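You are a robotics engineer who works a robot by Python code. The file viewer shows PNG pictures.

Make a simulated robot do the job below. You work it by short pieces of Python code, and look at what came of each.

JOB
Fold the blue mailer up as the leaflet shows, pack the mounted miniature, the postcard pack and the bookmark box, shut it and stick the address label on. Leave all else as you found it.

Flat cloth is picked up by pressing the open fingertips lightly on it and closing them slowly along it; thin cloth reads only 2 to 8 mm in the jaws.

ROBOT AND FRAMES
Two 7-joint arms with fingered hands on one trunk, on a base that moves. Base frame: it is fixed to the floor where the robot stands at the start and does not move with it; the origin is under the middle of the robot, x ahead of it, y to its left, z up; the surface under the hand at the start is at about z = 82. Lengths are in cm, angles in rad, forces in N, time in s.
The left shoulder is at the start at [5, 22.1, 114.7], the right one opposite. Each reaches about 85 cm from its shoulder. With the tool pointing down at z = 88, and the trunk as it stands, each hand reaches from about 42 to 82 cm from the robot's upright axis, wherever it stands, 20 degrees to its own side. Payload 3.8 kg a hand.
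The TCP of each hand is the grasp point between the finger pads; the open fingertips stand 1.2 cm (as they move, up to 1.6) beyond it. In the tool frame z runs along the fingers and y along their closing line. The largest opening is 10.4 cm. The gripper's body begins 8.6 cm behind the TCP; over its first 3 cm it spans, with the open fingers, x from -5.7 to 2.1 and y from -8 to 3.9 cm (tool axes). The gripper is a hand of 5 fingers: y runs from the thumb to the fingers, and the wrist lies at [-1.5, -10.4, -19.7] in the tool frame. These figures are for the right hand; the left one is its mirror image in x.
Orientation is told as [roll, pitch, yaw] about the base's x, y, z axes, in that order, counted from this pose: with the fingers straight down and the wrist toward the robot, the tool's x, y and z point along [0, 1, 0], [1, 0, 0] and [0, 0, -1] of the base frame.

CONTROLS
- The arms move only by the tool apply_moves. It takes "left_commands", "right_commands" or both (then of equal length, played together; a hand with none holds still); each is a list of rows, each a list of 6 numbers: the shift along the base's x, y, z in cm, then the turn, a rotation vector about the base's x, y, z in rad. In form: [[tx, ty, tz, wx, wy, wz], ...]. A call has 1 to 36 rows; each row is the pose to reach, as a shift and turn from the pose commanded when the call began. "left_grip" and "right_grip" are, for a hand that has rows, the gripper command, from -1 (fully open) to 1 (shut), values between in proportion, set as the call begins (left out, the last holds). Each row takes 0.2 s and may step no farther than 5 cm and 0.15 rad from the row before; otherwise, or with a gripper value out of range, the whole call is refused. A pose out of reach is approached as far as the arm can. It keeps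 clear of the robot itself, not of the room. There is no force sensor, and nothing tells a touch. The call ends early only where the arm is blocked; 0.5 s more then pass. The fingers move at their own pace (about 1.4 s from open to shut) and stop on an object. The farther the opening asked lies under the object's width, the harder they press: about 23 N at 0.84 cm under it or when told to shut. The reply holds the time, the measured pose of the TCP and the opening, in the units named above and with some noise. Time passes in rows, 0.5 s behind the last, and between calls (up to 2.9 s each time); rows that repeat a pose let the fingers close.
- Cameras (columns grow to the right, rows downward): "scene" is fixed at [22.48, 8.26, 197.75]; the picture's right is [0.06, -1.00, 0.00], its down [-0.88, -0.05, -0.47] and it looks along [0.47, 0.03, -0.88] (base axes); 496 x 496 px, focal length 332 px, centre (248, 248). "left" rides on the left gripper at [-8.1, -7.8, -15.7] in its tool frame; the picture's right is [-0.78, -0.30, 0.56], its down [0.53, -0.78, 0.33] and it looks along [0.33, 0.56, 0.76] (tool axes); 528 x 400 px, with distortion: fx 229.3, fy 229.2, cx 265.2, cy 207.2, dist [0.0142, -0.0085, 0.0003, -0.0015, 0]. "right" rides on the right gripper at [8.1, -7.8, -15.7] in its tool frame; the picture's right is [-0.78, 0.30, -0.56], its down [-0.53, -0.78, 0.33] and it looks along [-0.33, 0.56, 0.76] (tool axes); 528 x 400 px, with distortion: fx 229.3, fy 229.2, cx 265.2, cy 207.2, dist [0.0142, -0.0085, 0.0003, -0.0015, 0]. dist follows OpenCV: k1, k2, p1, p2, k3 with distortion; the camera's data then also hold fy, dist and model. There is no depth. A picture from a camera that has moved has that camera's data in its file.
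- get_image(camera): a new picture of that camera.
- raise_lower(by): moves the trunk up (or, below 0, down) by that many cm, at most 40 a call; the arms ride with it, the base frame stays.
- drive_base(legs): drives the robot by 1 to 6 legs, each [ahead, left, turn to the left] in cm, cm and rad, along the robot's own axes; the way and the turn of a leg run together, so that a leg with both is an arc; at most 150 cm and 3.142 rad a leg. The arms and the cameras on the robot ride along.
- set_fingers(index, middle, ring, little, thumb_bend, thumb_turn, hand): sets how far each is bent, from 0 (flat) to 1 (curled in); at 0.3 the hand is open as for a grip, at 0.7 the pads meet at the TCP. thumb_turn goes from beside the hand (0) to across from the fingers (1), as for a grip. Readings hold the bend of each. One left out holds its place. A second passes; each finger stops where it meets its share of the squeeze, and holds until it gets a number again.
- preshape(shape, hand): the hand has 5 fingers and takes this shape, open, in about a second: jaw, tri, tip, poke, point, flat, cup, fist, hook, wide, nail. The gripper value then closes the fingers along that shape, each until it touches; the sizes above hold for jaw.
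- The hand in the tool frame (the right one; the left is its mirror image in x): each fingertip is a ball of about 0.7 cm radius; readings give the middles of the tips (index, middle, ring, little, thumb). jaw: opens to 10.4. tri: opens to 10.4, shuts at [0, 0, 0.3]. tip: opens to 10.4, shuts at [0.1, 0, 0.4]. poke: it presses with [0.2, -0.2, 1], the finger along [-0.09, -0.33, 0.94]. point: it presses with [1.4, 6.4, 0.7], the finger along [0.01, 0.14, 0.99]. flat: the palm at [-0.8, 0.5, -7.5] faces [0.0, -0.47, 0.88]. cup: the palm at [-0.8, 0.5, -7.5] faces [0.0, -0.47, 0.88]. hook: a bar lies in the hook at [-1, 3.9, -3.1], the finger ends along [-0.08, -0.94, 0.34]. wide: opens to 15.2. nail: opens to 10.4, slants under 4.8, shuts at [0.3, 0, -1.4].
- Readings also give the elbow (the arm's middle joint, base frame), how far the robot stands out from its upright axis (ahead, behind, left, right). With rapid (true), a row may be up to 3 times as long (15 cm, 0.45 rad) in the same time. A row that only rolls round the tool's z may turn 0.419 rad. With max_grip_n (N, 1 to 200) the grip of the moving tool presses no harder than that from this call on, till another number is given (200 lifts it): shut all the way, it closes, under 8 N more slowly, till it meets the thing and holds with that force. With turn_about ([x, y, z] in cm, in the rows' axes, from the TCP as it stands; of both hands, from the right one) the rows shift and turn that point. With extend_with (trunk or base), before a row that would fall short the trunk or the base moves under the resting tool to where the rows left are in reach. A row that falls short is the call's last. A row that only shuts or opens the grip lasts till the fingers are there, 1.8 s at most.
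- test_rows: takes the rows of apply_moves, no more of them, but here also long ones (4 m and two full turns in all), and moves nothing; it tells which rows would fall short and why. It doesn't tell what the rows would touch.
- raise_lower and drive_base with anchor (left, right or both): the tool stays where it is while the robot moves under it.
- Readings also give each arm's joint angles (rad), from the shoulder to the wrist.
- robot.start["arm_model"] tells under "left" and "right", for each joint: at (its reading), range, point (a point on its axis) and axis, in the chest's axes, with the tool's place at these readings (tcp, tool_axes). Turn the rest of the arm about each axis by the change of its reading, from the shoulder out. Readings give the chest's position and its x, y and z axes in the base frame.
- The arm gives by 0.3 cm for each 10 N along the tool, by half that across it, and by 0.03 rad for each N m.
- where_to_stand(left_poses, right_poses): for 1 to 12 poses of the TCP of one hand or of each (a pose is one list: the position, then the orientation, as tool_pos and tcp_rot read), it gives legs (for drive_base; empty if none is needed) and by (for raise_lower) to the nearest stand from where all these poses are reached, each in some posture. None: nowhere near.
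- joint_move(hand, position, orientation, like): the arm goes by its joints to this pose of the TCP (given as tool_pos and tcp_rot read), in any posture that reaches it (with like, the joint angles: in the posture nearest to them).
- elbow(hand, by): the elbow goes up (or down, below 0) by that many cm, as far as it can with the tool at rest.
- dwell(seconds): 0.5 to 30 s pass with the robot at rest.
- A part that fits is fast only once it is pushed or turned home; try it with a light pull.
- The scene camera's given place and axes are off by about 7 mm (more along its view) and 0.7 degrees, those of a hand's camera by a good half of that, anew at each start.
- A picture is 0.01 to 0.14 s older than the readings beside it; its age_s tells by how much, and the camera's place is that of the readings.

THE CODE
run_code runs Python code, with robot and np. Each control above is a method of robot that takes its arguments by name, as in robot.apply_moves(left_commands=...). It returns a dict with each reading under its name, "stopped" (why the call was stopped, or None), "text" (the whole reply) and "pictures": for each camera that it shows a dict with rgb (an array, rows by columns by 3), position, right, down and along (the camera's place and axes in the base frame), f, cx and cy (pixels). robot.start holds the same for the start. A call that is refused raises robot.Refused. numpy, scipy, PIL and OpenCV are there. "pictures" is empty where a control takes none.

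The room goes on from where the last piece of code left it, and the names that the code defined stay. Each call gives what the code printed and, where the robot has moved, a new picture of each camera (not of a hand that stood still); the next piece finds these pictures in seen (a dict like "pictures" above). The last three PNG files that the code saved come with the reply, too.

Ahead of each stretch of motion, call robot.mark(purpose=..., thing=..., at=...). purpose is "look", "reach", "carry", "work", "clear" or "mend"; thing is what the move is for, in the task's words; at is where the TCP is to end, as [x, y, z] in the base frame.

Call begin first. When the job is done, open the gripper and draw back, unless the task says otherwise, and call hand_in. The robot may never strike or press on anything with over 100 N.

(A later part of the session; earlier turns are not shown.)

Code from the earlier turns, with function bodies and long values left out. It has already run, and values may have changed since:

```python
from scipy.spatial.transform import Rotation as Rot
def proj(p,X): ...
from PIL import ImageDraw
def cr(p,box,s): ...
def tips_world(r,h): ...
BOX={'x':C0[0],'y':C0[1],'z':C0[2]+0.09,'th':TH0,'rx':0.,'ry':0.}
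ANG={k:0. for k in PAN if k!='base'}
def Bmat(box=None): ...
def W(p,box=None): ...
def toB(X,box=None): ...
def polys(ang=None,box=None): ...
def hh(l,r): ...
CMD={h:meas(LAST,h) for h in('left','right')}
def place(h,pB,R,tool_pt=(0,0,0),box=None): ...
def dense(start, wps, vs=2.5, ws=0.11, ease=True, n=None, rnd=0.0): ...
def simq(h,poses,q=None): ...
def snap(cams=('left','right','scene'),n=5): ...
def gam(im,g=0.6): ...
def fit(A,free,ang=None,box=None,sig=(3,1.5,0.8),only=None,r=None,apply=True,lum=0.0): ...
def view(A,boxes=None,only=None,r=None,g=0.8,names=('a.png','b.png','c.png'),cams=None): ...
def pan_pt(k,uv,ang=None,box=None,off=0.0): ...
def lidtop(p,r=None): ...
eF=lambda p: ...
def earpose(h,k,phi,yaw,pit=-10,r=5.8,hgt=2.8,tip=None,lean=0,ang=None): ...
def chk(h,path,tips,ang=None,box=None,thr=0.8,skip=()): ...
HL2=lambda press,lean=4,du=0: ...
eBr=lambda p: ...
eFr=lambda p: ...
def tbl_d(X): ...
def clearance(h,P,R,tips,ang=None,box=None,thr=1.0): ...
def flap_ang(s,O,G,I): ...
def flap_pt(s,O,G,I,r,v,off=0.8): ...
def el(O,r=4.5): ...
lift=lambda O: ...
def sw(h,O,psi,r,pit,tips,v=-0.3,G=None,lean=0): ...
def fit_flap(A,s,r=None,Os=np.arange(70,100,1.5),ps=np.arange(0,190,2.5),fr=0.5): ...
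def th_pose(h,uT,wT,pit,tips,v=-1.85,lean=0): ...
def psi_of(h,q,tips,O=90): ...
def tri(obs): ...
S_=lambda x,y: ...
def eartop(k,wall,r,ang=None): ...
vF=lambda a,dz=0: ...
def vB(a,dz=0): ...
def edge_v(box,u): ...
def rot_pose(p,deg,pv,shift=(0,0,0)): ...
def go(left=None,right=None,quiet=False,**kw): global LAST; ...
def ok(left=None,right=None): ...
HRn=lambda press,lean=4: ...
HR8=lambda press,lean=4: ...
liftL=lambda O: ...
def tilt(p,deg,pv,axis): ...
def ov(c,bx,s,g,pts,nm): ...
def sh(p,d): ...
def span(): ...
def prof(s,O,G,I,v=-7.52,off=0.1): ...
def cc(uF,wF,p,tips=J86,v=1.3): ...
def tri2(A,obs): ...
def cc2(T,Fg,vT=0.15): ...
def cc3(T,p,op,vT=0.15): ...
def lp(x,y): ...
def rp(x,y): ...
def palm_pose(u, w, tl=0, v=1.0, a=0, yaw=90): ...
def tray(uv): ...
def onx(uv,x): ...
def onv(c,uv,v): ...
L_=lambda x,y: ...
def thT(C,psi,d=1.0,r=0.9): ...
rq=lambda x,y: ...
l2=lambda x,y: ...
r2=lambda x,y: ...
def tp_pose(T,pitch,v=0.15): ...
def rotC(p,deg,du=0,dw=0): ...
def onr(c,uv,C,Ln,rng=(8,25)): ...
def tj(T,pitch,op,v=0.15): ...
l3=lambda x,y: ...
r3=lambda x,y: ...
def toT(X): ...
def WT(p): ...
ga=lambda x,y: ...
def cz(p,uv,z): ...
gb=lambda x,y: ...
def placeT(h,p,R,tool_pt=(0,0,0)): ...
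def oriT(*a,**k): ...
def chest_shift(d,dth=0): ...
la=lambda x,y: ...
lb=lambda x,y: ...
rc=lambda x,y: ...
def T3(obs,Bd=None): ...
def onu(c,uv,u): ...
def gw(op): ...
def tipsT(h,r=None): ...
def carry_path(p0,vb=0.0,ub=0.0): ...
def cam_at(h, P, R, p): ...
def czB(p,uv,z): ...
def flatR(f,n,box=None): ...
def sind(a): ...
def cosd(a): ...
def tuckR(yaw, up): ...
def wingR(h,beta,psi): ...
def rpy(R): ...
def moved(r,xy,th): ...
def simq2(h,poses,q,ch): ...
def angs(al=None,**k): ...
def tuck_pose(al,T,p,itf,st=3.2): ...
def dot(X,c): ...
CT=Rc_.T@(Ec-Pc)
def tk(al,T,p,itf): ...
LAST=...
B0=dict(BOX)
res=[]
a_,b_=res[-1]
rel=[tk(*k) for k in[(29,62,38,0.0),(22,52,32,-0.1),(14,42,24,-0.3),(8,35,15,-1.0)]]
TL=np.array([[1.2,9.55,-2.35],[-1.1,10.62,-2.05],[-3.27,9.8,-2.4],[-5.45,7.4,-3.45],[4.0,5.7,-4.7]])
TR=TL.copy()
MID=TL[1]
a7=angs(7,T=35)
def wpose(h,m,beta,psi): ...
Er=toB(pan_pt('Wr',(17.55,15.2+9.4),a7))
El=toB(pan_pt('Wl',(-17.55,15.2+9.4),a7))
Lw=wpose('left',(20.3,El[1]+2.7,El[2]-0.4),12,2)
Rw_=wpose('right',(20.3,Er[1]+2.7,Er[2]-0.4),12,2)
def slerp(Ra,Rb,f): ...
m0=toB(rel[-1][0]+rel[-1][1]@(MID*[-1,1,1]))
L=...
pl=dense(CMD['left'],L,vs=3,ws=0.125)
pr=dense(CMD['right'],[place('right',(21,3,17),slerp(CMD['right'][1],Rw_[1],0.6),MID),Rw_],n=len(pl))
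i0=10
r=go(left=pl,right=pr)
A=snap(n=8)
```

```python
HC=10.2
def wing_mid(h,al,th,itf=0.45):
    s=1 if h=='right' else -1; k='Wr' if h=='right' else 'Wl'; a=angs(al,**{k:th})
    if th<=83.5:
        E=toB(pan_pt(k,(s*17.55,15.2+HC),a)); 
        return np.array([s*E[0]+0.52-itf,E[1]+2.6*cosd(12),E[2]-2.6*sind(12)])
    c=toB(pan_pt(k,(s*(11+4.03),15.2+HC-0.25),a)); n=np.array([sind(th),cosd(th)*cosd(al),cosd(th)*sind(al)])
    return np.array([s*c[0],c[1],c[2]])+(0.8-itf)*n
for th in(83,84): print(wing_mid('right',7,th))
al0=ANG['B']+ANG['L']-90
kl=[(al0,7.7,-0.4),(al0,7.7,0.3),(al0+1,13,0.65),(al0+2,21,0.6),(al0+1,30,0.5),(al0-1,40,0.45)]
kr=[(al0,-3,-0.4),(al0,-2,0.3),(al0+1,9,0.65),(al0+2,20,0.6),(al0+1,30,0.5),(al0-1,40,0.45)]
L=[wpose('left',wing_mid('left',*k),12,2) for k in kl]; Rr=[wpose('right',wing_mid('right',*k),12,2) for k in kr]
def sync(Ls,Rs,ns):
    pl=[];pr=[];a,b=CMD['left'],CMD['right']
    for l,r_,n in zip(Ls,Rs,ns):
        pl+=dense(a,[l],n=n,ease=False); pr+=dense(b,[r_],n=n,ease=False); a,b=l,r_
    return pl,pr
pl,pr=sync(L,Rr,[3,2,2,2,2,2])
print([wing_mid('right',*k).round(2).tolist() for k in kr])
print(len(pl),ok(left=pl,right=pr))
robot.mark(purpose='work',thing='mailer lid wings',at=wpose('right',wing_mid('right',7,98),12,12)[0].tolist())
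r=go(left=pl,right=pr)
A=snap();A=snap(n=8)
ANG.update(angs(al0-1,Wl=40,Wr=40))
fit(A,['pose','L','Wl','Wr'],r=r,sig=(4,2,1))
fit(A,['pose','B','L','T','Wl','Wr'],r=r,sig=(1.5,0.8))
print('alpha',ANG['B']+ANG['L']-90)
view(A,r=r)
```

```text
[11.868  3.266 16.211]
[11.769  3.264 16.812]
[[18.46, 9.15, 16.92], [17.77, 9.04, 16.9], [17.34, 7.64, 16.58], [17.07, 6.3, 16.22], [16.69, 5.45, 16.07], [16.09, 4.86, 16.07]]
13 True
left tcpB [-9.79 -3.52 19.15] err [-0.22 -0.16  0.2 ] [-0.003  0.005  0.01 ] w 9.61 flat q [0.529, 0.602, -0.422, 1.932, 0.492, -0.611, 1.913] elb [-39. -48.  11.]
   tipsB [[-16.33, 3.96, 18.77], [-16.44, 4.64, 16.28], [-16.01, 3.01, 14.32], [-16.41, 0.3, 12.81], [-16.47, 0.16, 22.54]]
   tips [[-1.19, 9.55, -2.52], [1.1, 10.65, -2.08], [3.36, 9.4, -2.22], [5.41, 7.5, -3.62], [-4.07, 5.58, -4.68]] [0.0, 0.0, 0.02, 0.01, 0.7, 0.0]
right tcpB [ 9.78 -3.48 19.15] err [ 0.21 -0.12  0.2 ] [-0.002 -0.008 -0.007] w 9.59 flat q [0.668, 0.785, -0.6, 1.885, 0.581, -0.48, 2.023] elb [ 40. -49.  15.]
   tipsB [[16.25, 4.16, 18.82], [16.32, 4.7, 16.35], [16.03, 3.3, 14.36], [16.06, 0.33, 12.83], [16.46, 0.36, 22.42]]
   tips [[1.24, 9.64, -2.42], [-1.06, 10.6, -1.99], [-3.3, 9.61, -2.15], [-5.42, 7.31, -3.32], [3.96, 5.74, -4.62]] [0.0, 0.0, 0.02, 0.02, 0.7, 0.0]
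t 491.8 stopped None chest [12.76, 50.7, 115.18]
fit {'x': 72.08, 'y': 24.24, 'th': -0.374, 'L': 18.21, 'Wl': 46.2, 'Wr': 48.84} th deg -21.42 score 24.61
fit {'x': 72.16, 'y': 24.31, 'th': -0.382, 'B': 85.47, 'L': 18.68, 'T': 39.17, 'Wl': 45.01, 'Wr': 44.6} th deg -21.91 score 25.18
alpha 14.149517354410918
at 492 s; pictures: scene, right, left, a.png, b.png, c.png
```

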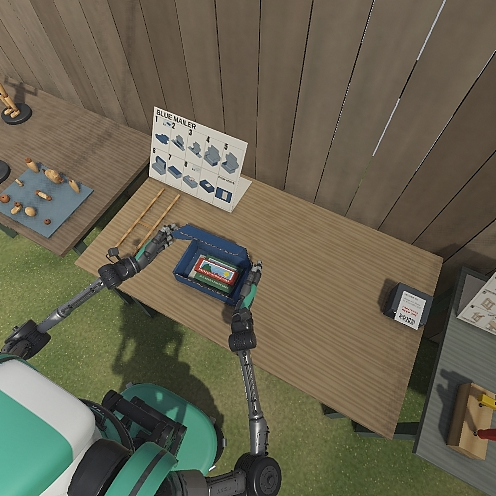

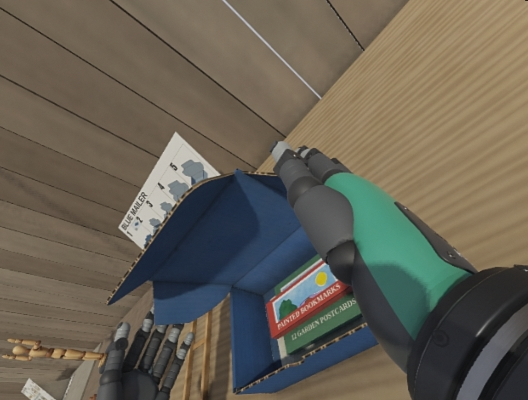

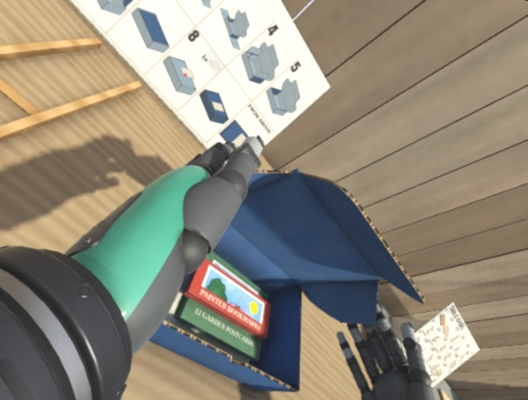

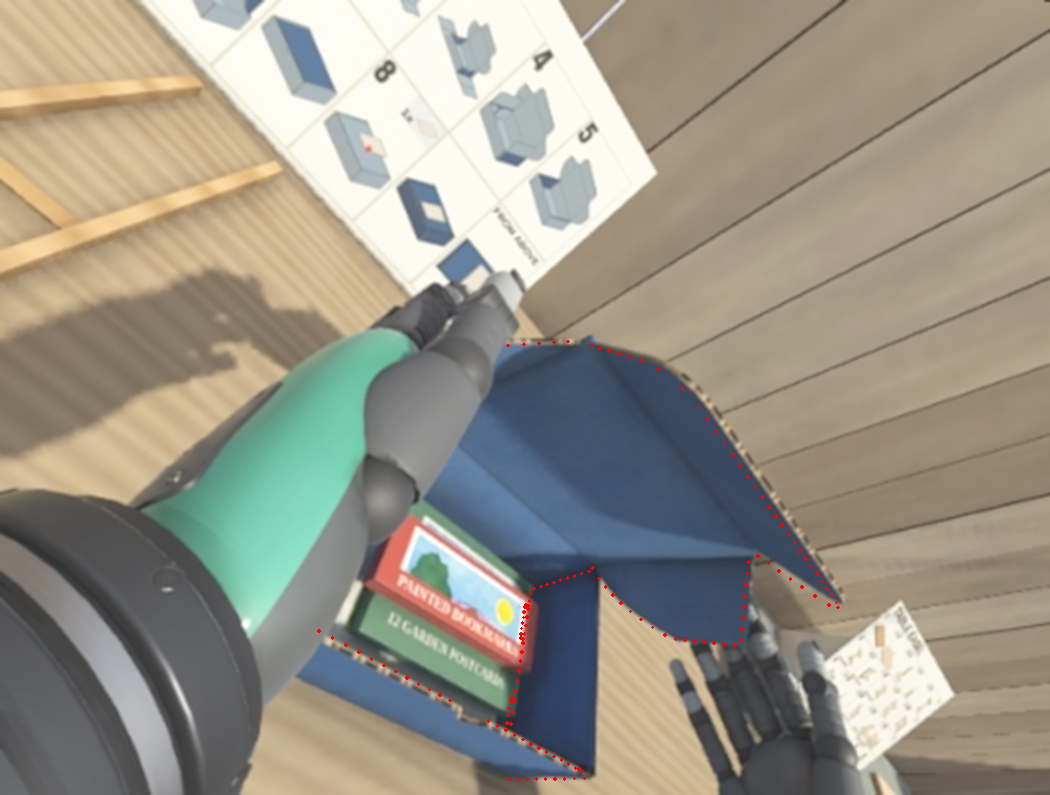

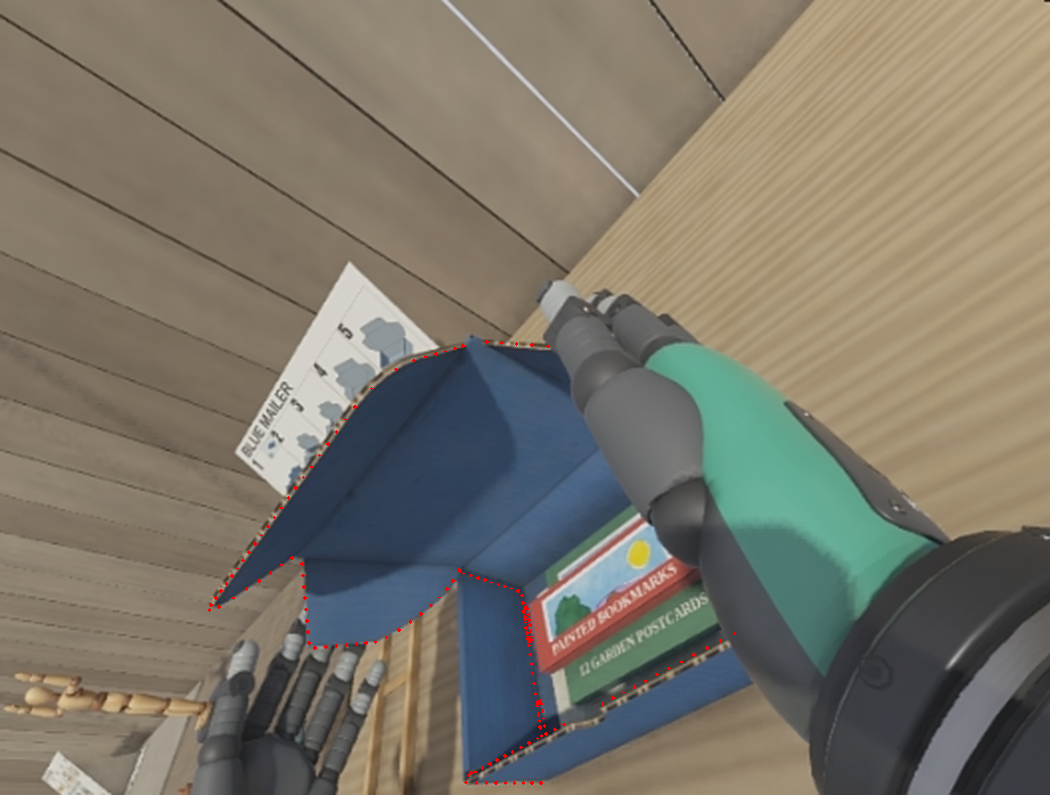

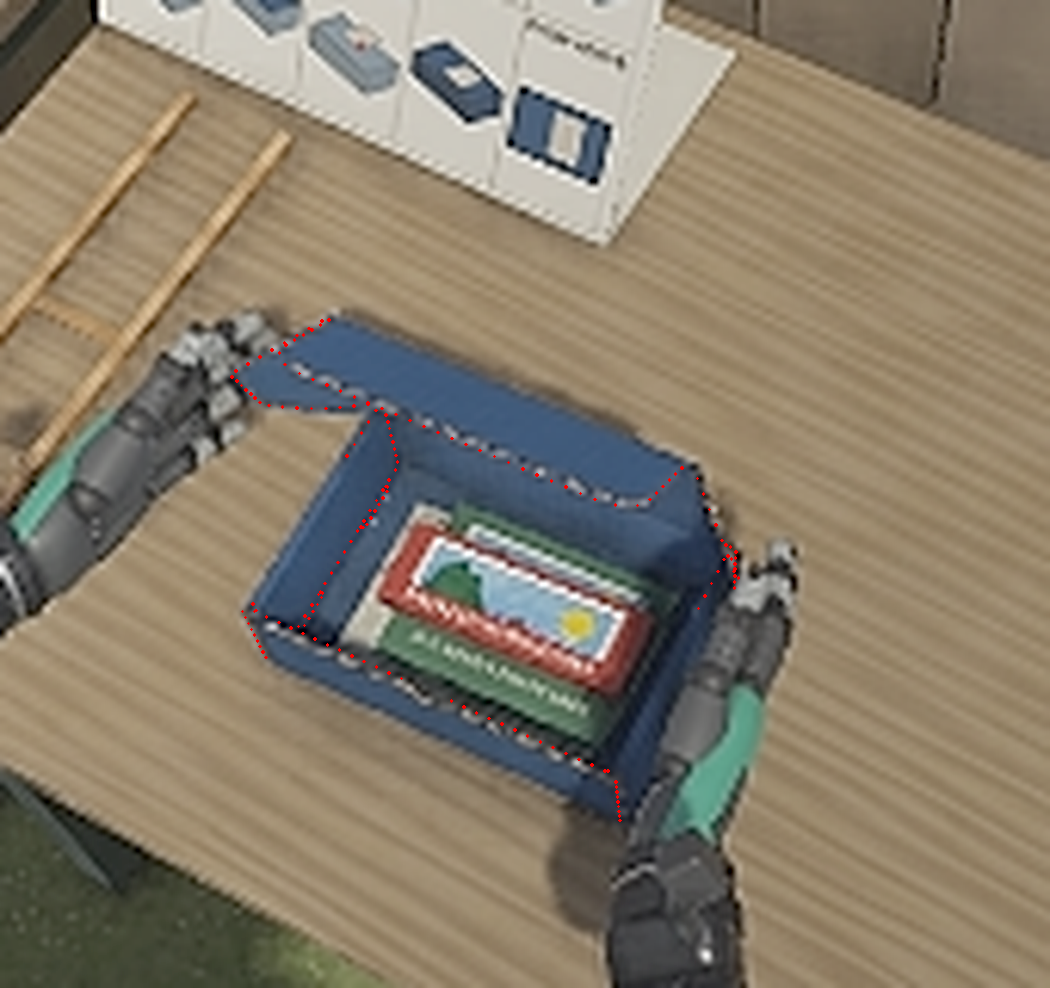

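```python
HC=11.0
def midpos(h,pose): 
    m=toB(pose[0]+pose[1]@(MID*([-1,1,1] if h=='left' else 1))); m[0]=abs(m[0]); return m
def edge(h,al,th):
    s=1 if h=='right' else -1; k='Wr' if h=='right' else 'Wl'; E=toB(pan_pt(k,(s*17.55,15.2+HC),angs(al,**{k:th}))); E[0]=abs(E[0]); return E
al0=ANG['B']+ANG['L']-90
OFF={h:midpos(h,CMD[h])-edge(h,al0,ANG['Wl' if h=='left' else 'Wr']) for h in('left','right')}; print(OFF)
def wm(h,al,th,d=0.0): 
    o=OFF[h].copy(); o[0]=0.47-d; return edge(h,al,th)+o
def facept(h,al,th,sb,hb,itf):
    s=1 if h=='right' else -1; k='Wr' if h=='right' else 'Wl'
    c=toB(pan_pt(k,(s*(11+sb),15.2+hb),angs(al,**{k:th}))); n=np.array([sind(th),cosd(th)*cosd(al),cosd(th)*sind(al)])
    return np.array([s*c[0],c[1],c[2]])+(0.8-itf)*n
def lidco(m,al):
    hg=toB(pan_pt('L',(0,15.2))); d=m[1:]-hg[1:]; return (-d[0]*cosd(al)-d[1]*sind(al), -d[0]*sind(al)+d[1]*cosd(al))
SB={h:lidco(wm(h,7,88),7) for h in OFF}; print(SB,wm('right',7,88))
ks=[(12,54),(10,63),(8,72),(7,80),(7,88)]
L=[wpose('left',wm('left',*k),12,2) for k in ks]+[wpose('left',facept('left',7,93,*SB['left'],0.45),12,7),wpose('left',facept('left',7,98,*SB['left'],0.45),12,12)]
Rr=[wpose('right',wm('right',*k),12,2) for k in ks]+[wpose('right',facept('right',7,93,*SB['right'],0.45),12,7),wpose('right',facept('right',7,98,*SB['right'],0.45),12,12)]
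pl,pr=sync(L,Rr,[2,1,1,1,1,1,2])
print([midpos('right',p).round(2).tolist() for p in Rr])
print(len(pl),ok(left=pl,right=pr),hh((*pl[-1],TL),(*pr[-1],TR)),chk('right',pr[-1:],TR,ang=angs(7,Wl=98,Wr=98),thr=1),chk('right',Rr[4:5],TR,ang=angs(7,Wl=88,Wr=88),thr=1))
r=go(left=pl,right=pr)
A=snap();A=snap(n=8)
ANG.update(angs(7,Wl=98,Wr=98))
fit(A,['pose','L','Wl','Wr'],r=r,sig=(4,2,1))
fit(A,['pose','B','L','T','Wl','Wr'],r=r,sig=(1.5,0.8))
print('alpha',ANG['B']+ANG['L']-90)
view(A,r=r)
```

```text
{'left': array([ 0.379,  3.481, -0.887]), 'right': array([ 0.501,  3.22 , -0.896])}
{'left': (np.float64(3.1989896795007366), np.float64(9.694898046454274)), 'right': (np.float64(3.4587746480829105), np.float64(9.718506452500257))} [11.699  3.721 16.651]
[[15.32, 4.09, 16.19], [14.44, 3.9, 16.35], [13.49, 3.86, 16.56], [12.61, 3.82, 16.66], [11.7, 3.72, 16.65], [11.17, 3.71, 16.65], [10.87, 3.71, 16.65]]
9 True (20.4, 'index', 'index') {('Wr', 'index'): (-0.4, 0), ('Wr', 'middle'): (-0.43, 0), ('Wr', 'ring'): (-0.11, 0)} {('Wr', 'index'): (-0.41, 0), ('Wr', 'middle'): (-0.2, 0), ('Wr', 'ring'): (-0.3, 0), ('Wr', 'little'): (0.89, 0)}
left tcpB [-6.12 -5.37 19.94] err [-0.13 -0.13  0.2 ] [-0.006  0.001  0.011] w 9.61 flat q [0.637, 0.679, -0.56, 1.899, 0.73, -0.508, 1.831] elb [-41. -47.  13.]
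   tipsB [[-11.28, 3.13, 19.22], [-11.13, 3.84, 16.81], [-11.05, 2.37, 14.88], [-11.74, -0.52, 13.34], [-12.21, -0.59, 23.05]]
   tips [[-1.12, 9.58, -2.51], [1.09, 10.69, -2.02], [3.29, 9.69, -2.24], [5.41, 7.5, -3.62], [-4.07, 5.58, -4.68]] [0.01, 0.0, 0.01, 0.01, 0.7, 0.0]
right tcpB [ 6.16 -5.7  19.93] err [ 0.21 -0.21  0.2 ] [-0.003 -0.002 -0.007] w 0.01 flat q [0.833, 0.864, -0.808, 1.854, 0.897, -0.33, 1.868] elb [ 41. -48.  18.]
   tipsB [[11.22, 2.93, 19.34], [11.3, 3.68, 17.01], [11.17, 2.12, 14.95], [11.41, -0.8, 13.24], [12.22, -0.77, 22.92]]
   tips [[1.24, 9.64, -2.42], [-0.88, 10.84, -2.14], [-3.22, 9.75, -2.33], [-5.51, 7.43, -3.26], [3.96, 5.74, -4.62]] [0.0, 0.0, 0.01, 0.02, 0.7, 0.0]
t 494.3 stopped None chest [12.73, 50.71, 115.25]
fit {'x': 72.42, 'y': 23.99, 'th': -0.397, 'L': 12.04, 'Wl': 95.09, 'Wr': 99.23} th deg -22.75 score 20.8
fit {'x': 72.39, 'y': 23.95, 'th': -0.396, 'B': 85.52, 'L': 11.91, 'T': 39.46, 'Wl': 94.68, 'Wr': 99.67} th deg -22.7 score 21.34
alpha 7.433438007843705
at 494 s; pictures: scene, right, left, a.png, b.png, c.png
```

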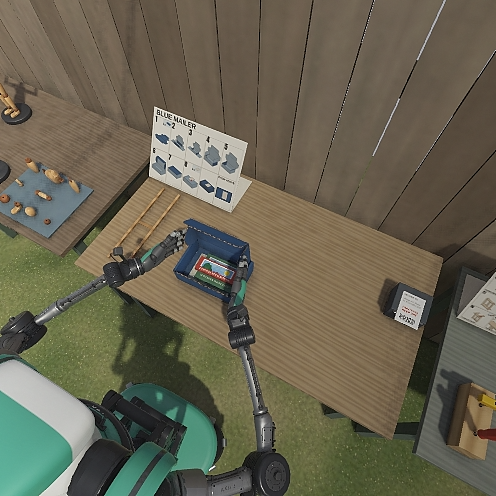

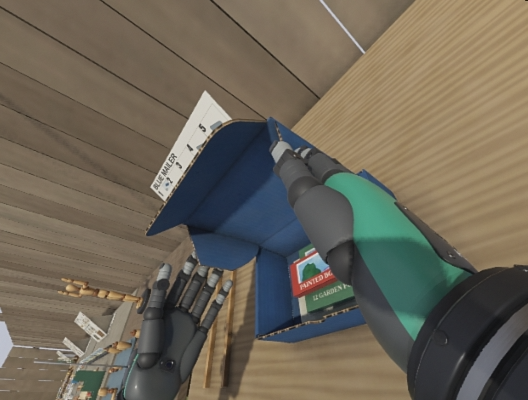

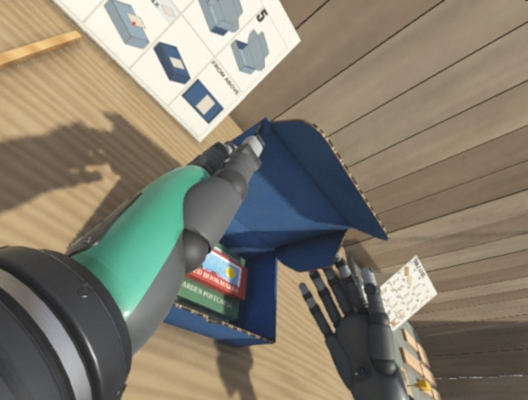

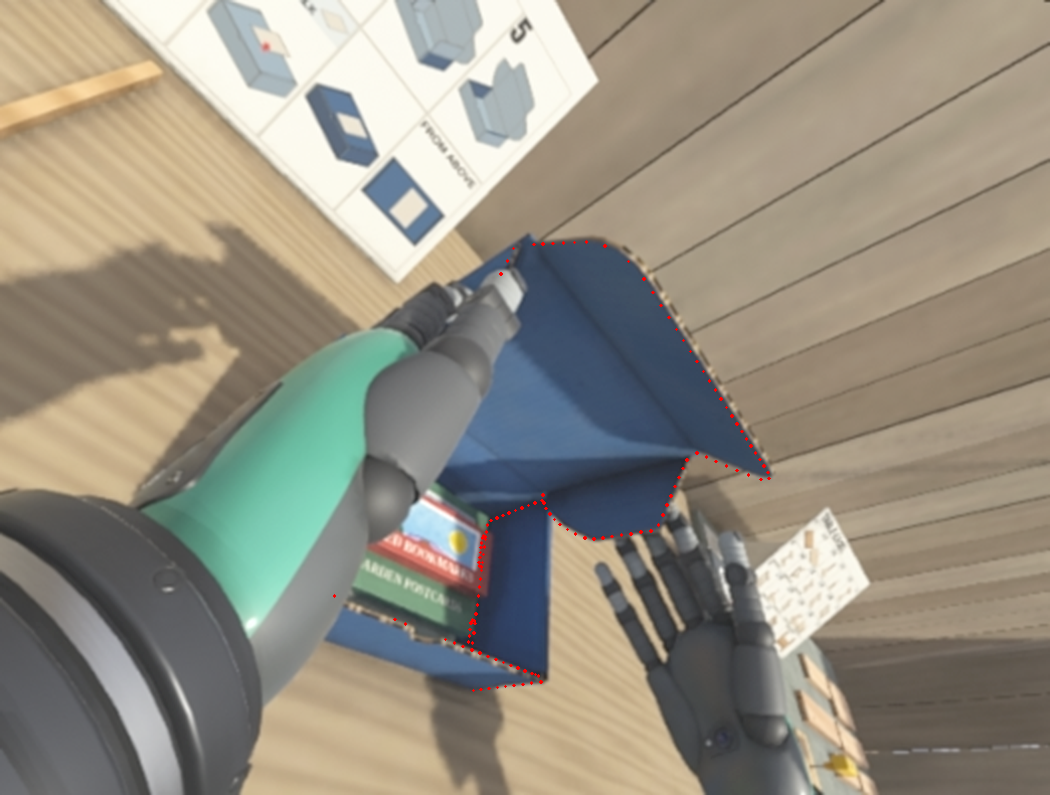

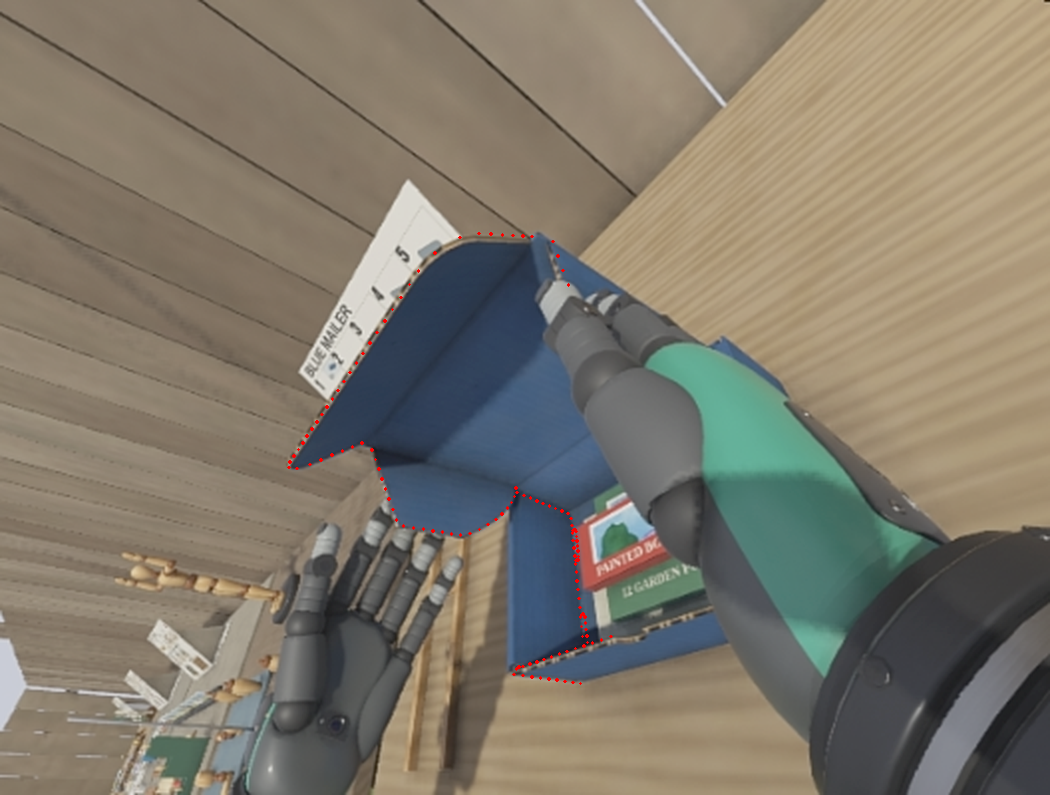

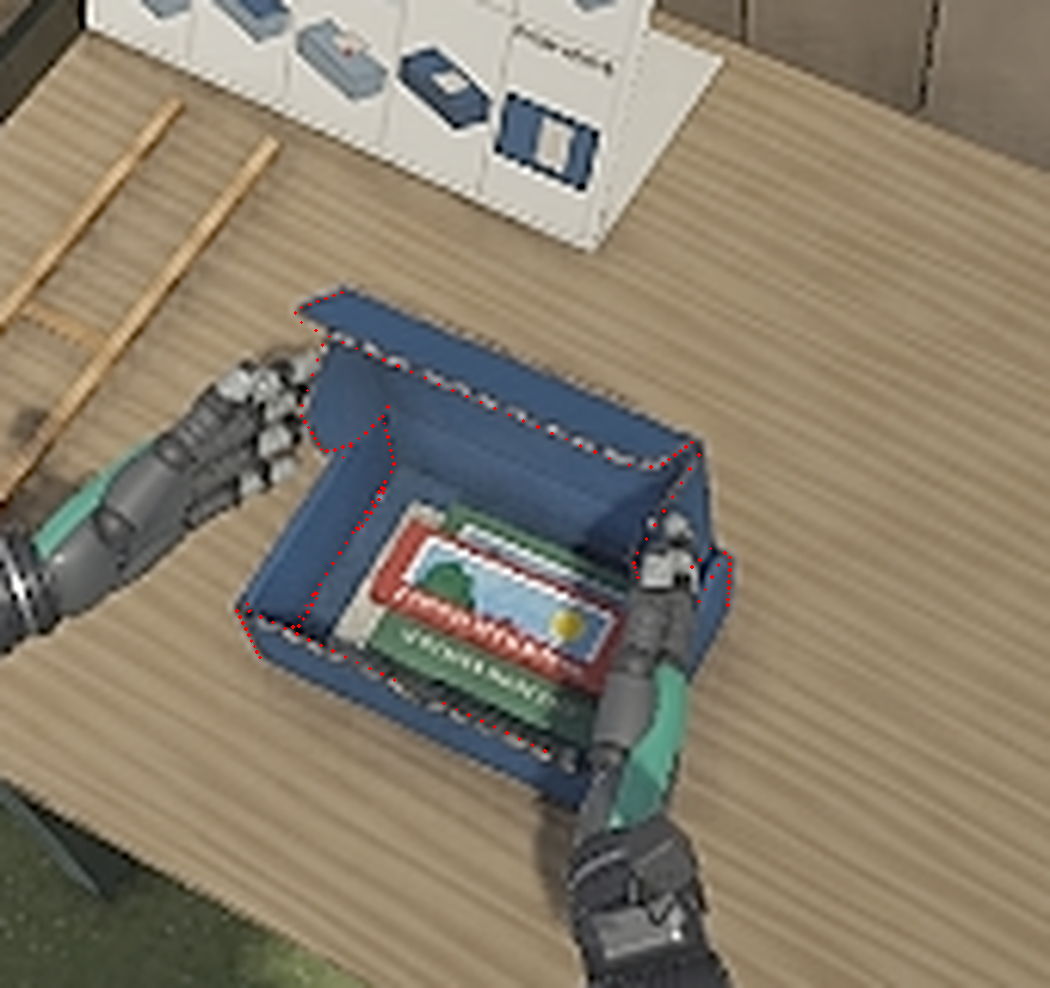

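```python
al0=ANG['B']+ANG['L']-90; hg=toB(pan_pt('L',(0,15.2)))
M0={h:midpos(h,CMD[h]) for h in('left','right')}; print(M0,hg,{h:lidco(M0[h],al0) for h in M0})
def tiltm(h,al,du=0):
    s_,h_=lidco(M0[h],al0); return np.array([M0[h][0]-du,hg[1]-s_*cosd(al)-h_*sind(al),hg[2]-s_*sind(al)+h_*cosd(al)])
def tp(h,al):
    f=(al-al0)/(50-al0); return wpose(h,tiltm(h,al,(0.15 if h=='left' else 0.03)*min(1,3*f)),12+12*max(0,(f-0.3)/0.7),12+6*min(1,2*f))
als=[10,14,19,24,28,31,32]
pl=[tp('left',a) for a in als]; pr=[tp('right',a) for a in als]
endl,endr=tp('left',50),tp('right',50)
print(ok(left=pl+dense(pl[-1],[endl]),right=pr+dense(pr[-1],[endr],n=len(dense(pl[-1],[endl])))))
for al in(40,50): print(al,chk('right',[endr],TR,ang=angs(al,Wl=97,Wr=97),thr=0.8),chk('left',[endl],TL,ang=angs(al,Wl=97,Wr=97),thr=0.8))
robot.mark(purpose='work',thing='mailer lid',at=endr[0].tolist())
r=go(left=pl,right=pr)
A=snap();A=snap(n=8)
ANG.update(angs(30))
fit(A,['pose','L','Wl','Wr'],r=r,sig=(4,2,1))
fit(A,['pose','B','L','T','Wl','Wr'],r=r,sig=(1.5,0.8))
print('alpha',ANG['B']+ANG['L']-90)
view(A,r=r)
```

```text
{'left': array([11.199,  3.457, 16.657]), 'right': array([10.569,  3.497, 16.649])} [-0.     8.332  7.427] {'left': (np.float64(3.6397133583719743), np.float64(9.783206001996295)), 'right': (np.float64(3.6014007574289755), np.float64(9.770220926849658))}
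True
40 {('F', 'little'): (0.56, 0), ('EFr', 'little'): (0.37, 0), ('Wr', 'index'): (-0.68, 0), ('Wr', 'middle'): (-0.6, 0), ('Wr', 'ring'): (0.42, 0), ('Or', 'little'): (0.2, 0), ('Gr', 'little'): (-0.04, 0), ('Ir', 'little'): (-0.04, 0)} {('F', 'little'): (0.66, 0), ('EFl', 'little'): (0.29, 0), ('Wl', 'index'): (-0.17, 0), ('Wl', 'middle'): (-0.09, 0), ('Wl', 'ring'): (0.75, 0), ('Ol', 'little'): (-0.02, 0), ('Gl', 'little'): (-0.07, 0), ('Il', 'little'): (0.05, 0)}
50 {('F', 'little'): (0.56, 0), ('EFr', 'little'): (0.37, 0), ('Wr', 'index'): (-0.64, 0), ('Wr', 'middle'): (-0.76, 0), ('Wr', 'ring'): (-0.32, 0), ('Or', 'little'): (0.2, 0), ('Gr', 'little'): (-0.04, 0), ('Ir', 'little'): (-0.04, 0)} {('F', 'little'): (0.66, 0), ('EFl', 'little'): (0.29, 0), ('Wl', 'index'): (-0.41, 0), ('Wl', 'middle'): (-0.29, 0), ('Wl', 'ring'): (0.2, 0), ('Ol', 'little'): (-0.02, 0), ('Gl', 'little'): (-0.07, 0), ('Il', 'little'): (0.05, 0)}
left tcpB [-7.22 -9.32 18.  ] err [-0.05 -0.03  0.24] [0.007 0.002 0.004] w 9.61 flat q [0.646, 0.874, -0.658, 1.944, 1.077, -0.391, 1.688] elb [-45. -49.  16.]
   tipsB [[-11.41, -0.39, 16.55], [-10.84, 0.06, 14.27], [-11.28, -1.41, 12.38], [-12.13, -4.38, 10.92], [-12.82, -3.71, 20.6]]
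   tips [[-1.12, 9.58, -2.51], [0.95, 10.53, -1.76], [3.17, 9.75, -2.35], [5.41, 7.5, -3.62], [-4.07, 5.58, -4.68]] [0.01, 0.0, 0.0, 0.01, 0.7, 0.0]
right tcpB [ 6.8  -9.36 17.85] err [ 0.14 -0.11  0.08] [ 0.004 -0.003 -0.   ] w 9.62 flat q [0.963, 1.04, -1.04, 1.899, 1.321, -0.194, 1.635] elb [ 45. -49.  22.]
   tipsB [[10.88, -0.32, 16.47], [10.54, -0.04, 14.01], [10.86, -1.48, 12.17], [11.33, -4.44, 10.79], [12.35, -3.6, 20.28]]
   tips [[1.24, 9.64, -2.42], [-1.04, 10.53, -1.91], [-3.21, 9.74, -2.37], [-5.38, 7.42, -3.26], [3.96, 5.74, -4.62]] [0.0, 0.01, 0.0, 0.02, 0.7, 0.0]
t 496.0 stopped None chest [12.73, 50.72, 115.25]
fit {'x': 72.41, 'y': 23.83, 'th': -0.384, 'L': 30.37, 'Wl': 98.29, 'Wr': 98.93} th deg -21.98 score 18.73
fit {'x': 72.39, 'y': 23.8, 'th': -0.383, 'B': 84.97, 'L': 30.88, 'T': 39.91, 'Wl': 95.07, 'Wr': 98.22} th deg -21.95 score 19.49
alpha 25.842891738753025
at 496 s; pictures: scene, right, left, a.png, b.png, c.png
```

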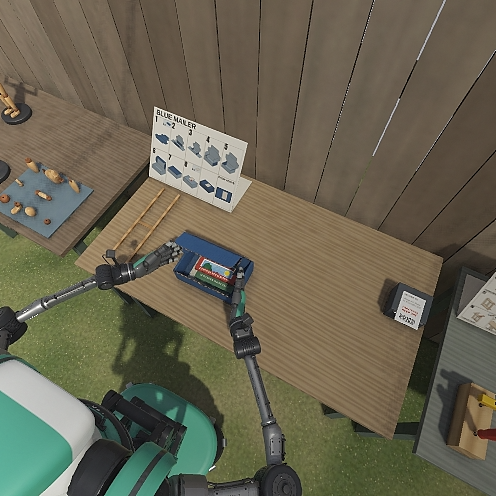

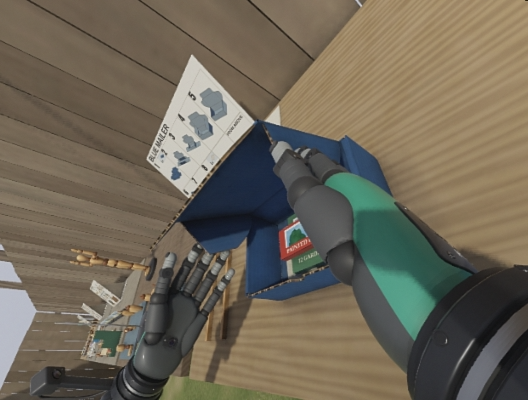

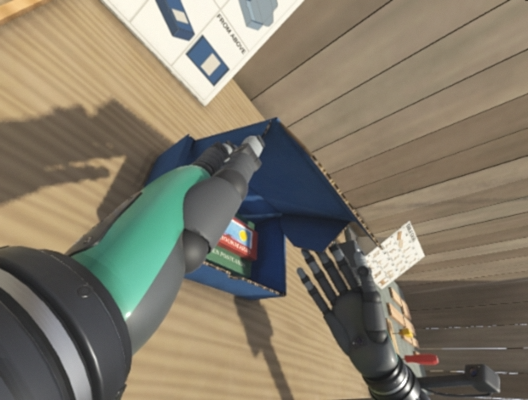

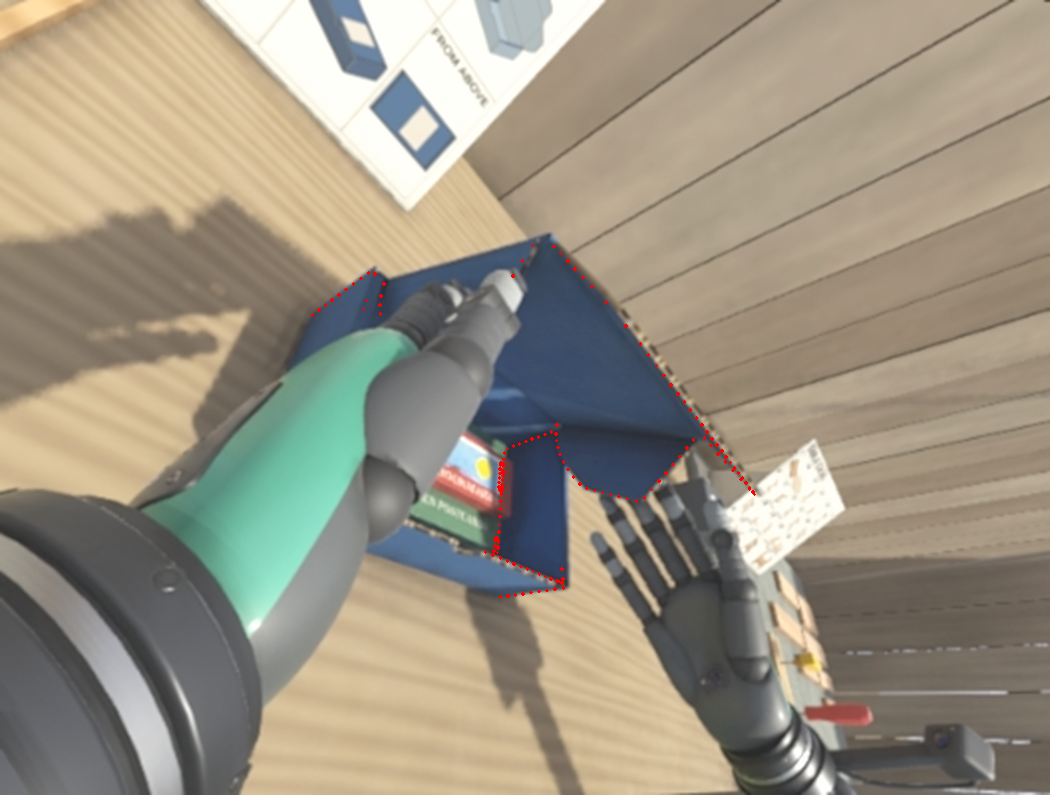

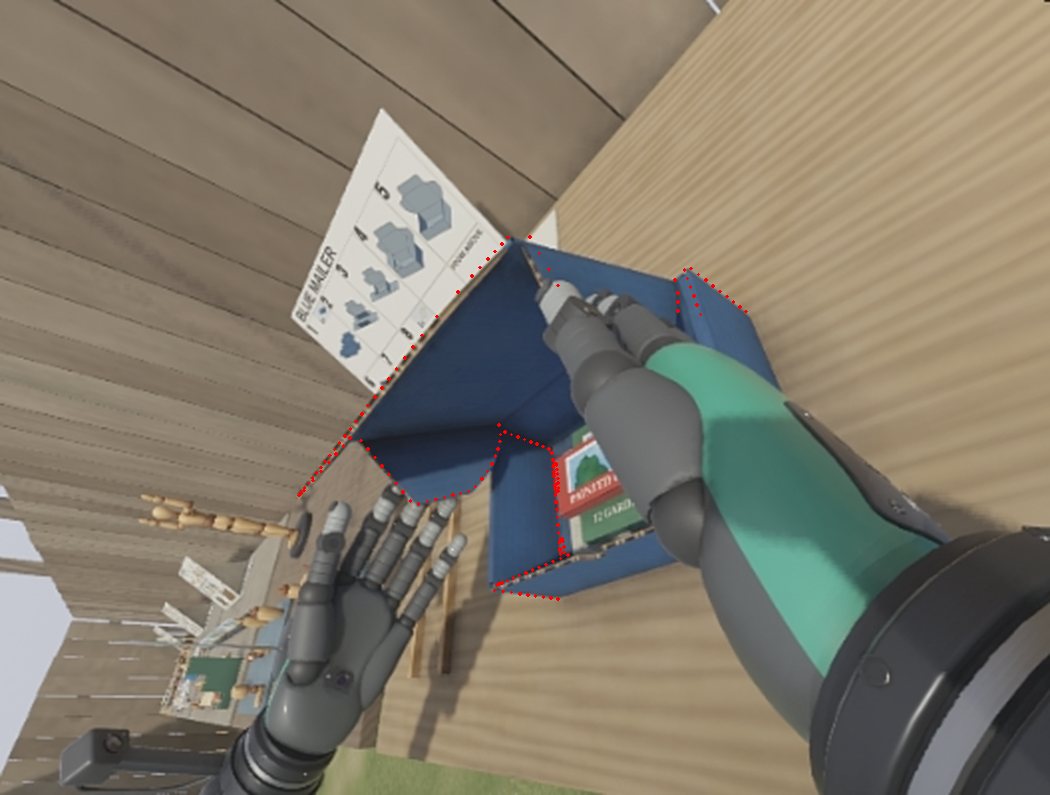

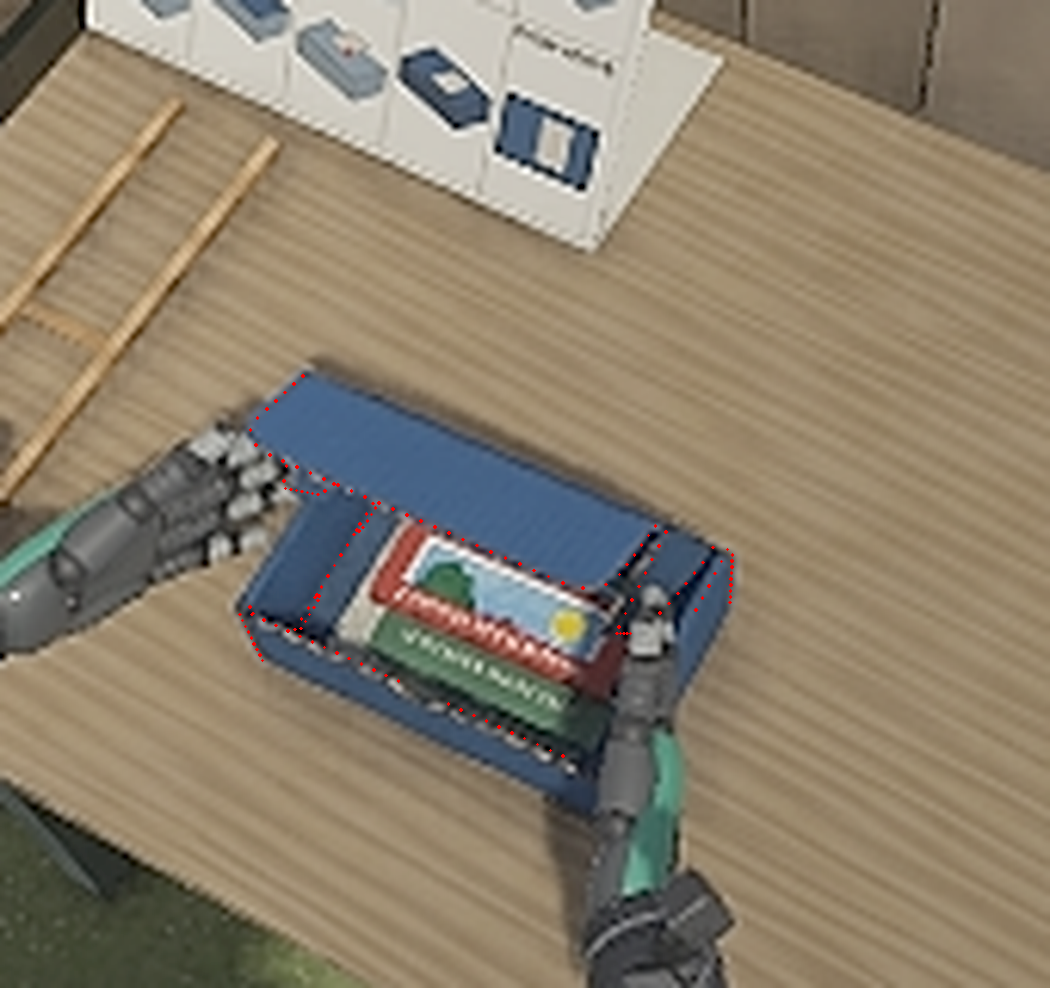

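```python
al=ANG['B']+ANG['L']-90
for c,h,bx,nm in(('left','right',[260,190,380,300],'a.png'),('right','left',[150,190,270,300],'b.png')):
    p=A[c]; bx=np.array(bx); s=8.5; im=gam(cr(p,bx,s),0.6); d=ImageDraw.Draw(im)
    for x_,y_ in (proj(p,tips_world(LAST,h))+.5-bx[:2])*s: d.ellipse([x_-4,y_-4,x_+4,y_+4],fill=(0,255,0))
    k='Wr' if h=='right' else 'Wl'; sg=1 if h=='right' else -1
    for th,col in((ANG[k],(255,0,0)),(106,(255,255,0))):
        P_=polys(angs(**{k:th}))[k]
        for x_,y_ in (proj(p,P_)+.5-bx[:2])*s: d.ellipse([x_-3,y_-3,x_+3,y_+3],fill=col)
    im.save(nm)
    t=toB(tips_world(LAST,h)); print(h,t.round(2).tolist(),[np.round(lidco(x,al),2).tolist() for x in t[:3]])
print(ANG,BOX)
```

```text
right [[10.73, -0.52, 16.47], [10.4, -0.24, 14.01], [10.7, -1.68, 12.17], [11.13, -4.64, 10.79], [12.16, -3.82, 20.28]] [[4.09, 12.03], [4.9, 9.7], [7.0, 8.67]]
left [[-11.55, -0.3, 16.55], [-10.98, 0.14, 14.27], [-11.44, -1.32, 12.38], [-12.33, -4.28, 10.92], [-13.01, -3.6, 20.6]] [[3.85, 12.01], [4.45, 9.76], [6.59, 8.7]]
{'F': np.float64(90.69655773293223), 'B': np.float64(84.96650698230361), 'L': np.float64(30.87638475644941), 'T': np.float64(39.9069930588172), 'EFr': 90, 'EBr': 90, 'Wr': np.float64(98.22358293799975), 'Or': 89.5, 'Gr': 90, 'Ir': 90, 'EFl': 90, 'EBl': 90, 'Wl': np.float64(95.07079798710876), 'Ol': 89.5, 'Gl': 88, 'Il': 92} {'x': np.float64(72.39068531683395), 'y': np.float64(23.79678452993623), 'z': np.float64(81.96361946498386), 'th': np.float64(-0.38303913514904636), 'rx': 0, 'ry': 0}
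at 496 s; pictures: a.png, b.png
```

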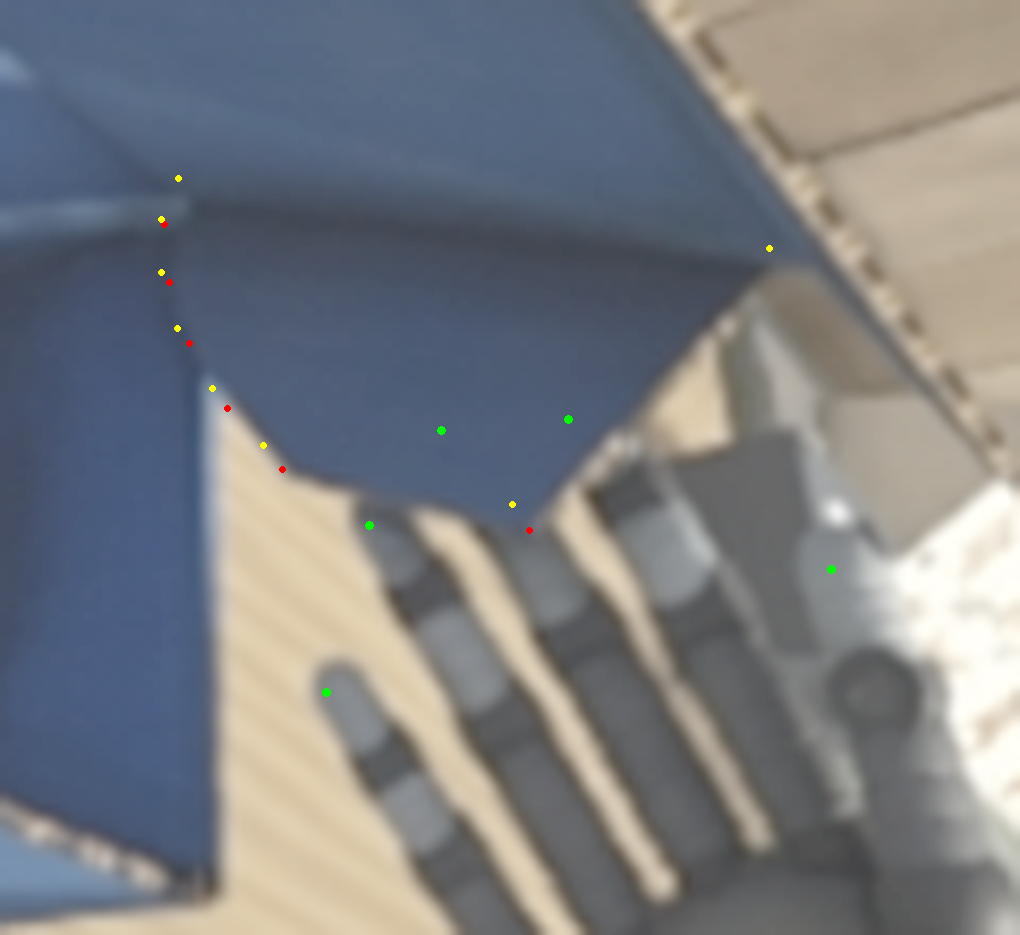

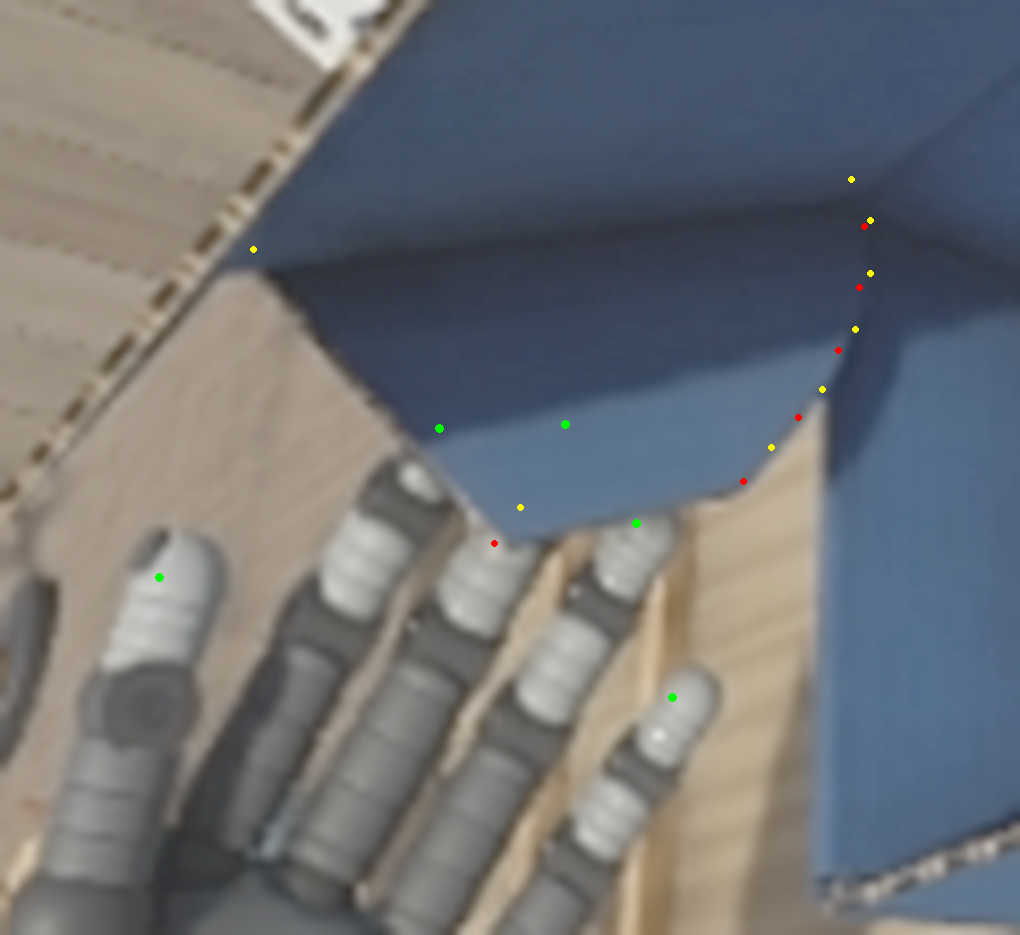

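```python
def wingR2(h,beta,psi,rho):
    s=1 if h=='right' else -1
    f0=np.array([0,cosd(beta),-sind(beta)]); up=np.array([0,sind(beta),cosd(beta)]); n0=np.array([-s,0,0.])*cosd(rho)-up*sind(rho)
    return flatR(f0*cosd(psi)+n0*sind(psi),n0*cosd(psi)-f0*sind(psi))
IDX=TL[0]
def idxpos(h,pose):
    m=toB(pose[0]+pose[1]@(IDX*([-1,1,1] if h=='left' else 1))); m[0]=abs(m[0]); return m
al0=ANG['B']+ANG['L']-90; hg=toB(pan_pt('L',(0,15.2))); I0={h:idxpos(h,CMD[h]) for h in('left','right')}; print(I0,al0)
def tp2(h,al):
    s=1 if h=='right' else -1; f=(al-al0)/(49-al0); s_,h_=lidco(I0[h],al0)
    m=np.array([s*(I0[h][0]-(0.2 if h=='left' else 0.0)*min(1,3*f)),hg[1]-s_*cosd(al)-h_*sind(al),hg[2]-s_*sind(al)+h_*cosd(al)])
    return place(h,m,wingR2(h,16.8+(35-16.8)*f,18,8*f),IDX)
als=[28,32,36,40,44,47.5,49]
pl=[tp2('left',a) for a in als]; pr=[tp2('right',a) for a in als]
print(ok(left=pl,right=pr))
for al in(47,): print(al,chk('right',pr[-1:],TR,ang=angs(al,Wl=97,Wr=97),thr=0.8),chk('left',pl[-1:],TL,ang=angs(al,Wl=97,Wr=97),thr=0.8))
print([np.round(Rot.from_matrix(pr[0][1]@CMD['right'][1].T).as_rotvec(),3)],np.round(pr[0][0]-CMD['right'][0],2))
```

```text
{'left': array([11.301, -0.246, 16.316]), 'right': array([10.501, -0.492, 16.326])} 25.842891738753025
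True
47 {('F', 'little'): (0.64, 0), ('T', 'thumb'): (0.7, 0), ('EFr', 'ring'): (0.48, 0), ('EFr', 'little'): (0.7, 0), ('Wr', 'index'): (-0.72, 0), ('Wr', 'middle'): (-0.25, 0), ('Or', 'ring'): (0.37, 0), ('Or', 'little'): (0.37, 0), ('Gr', 'ring'): (-0.03, 0), ('Gr', 'little'): (0.68, 0), ('Ir', 'ring'): (-0.03, 0)} {('F', 'little'): (0.79, 0), ('EFl', 'ring'): (0.49, 0), ('Wl', 'index'): (-0.15, 0), ('Wl', 'middle'): (0.32, 0), ('Ol', 'ring'): (0.09, 0), ('Ol', 'little'): (0.4, 0), ('Gl', 'ring'): (0.03, 0), ('Gl', 'little'): (0.65, 0), ('Il', 'ring'): (0.12, 0)}
[array([0.   , 0.033, 0.017])] [-0.37  0.01 -0.12]
at 496 s; pictures: scene
```

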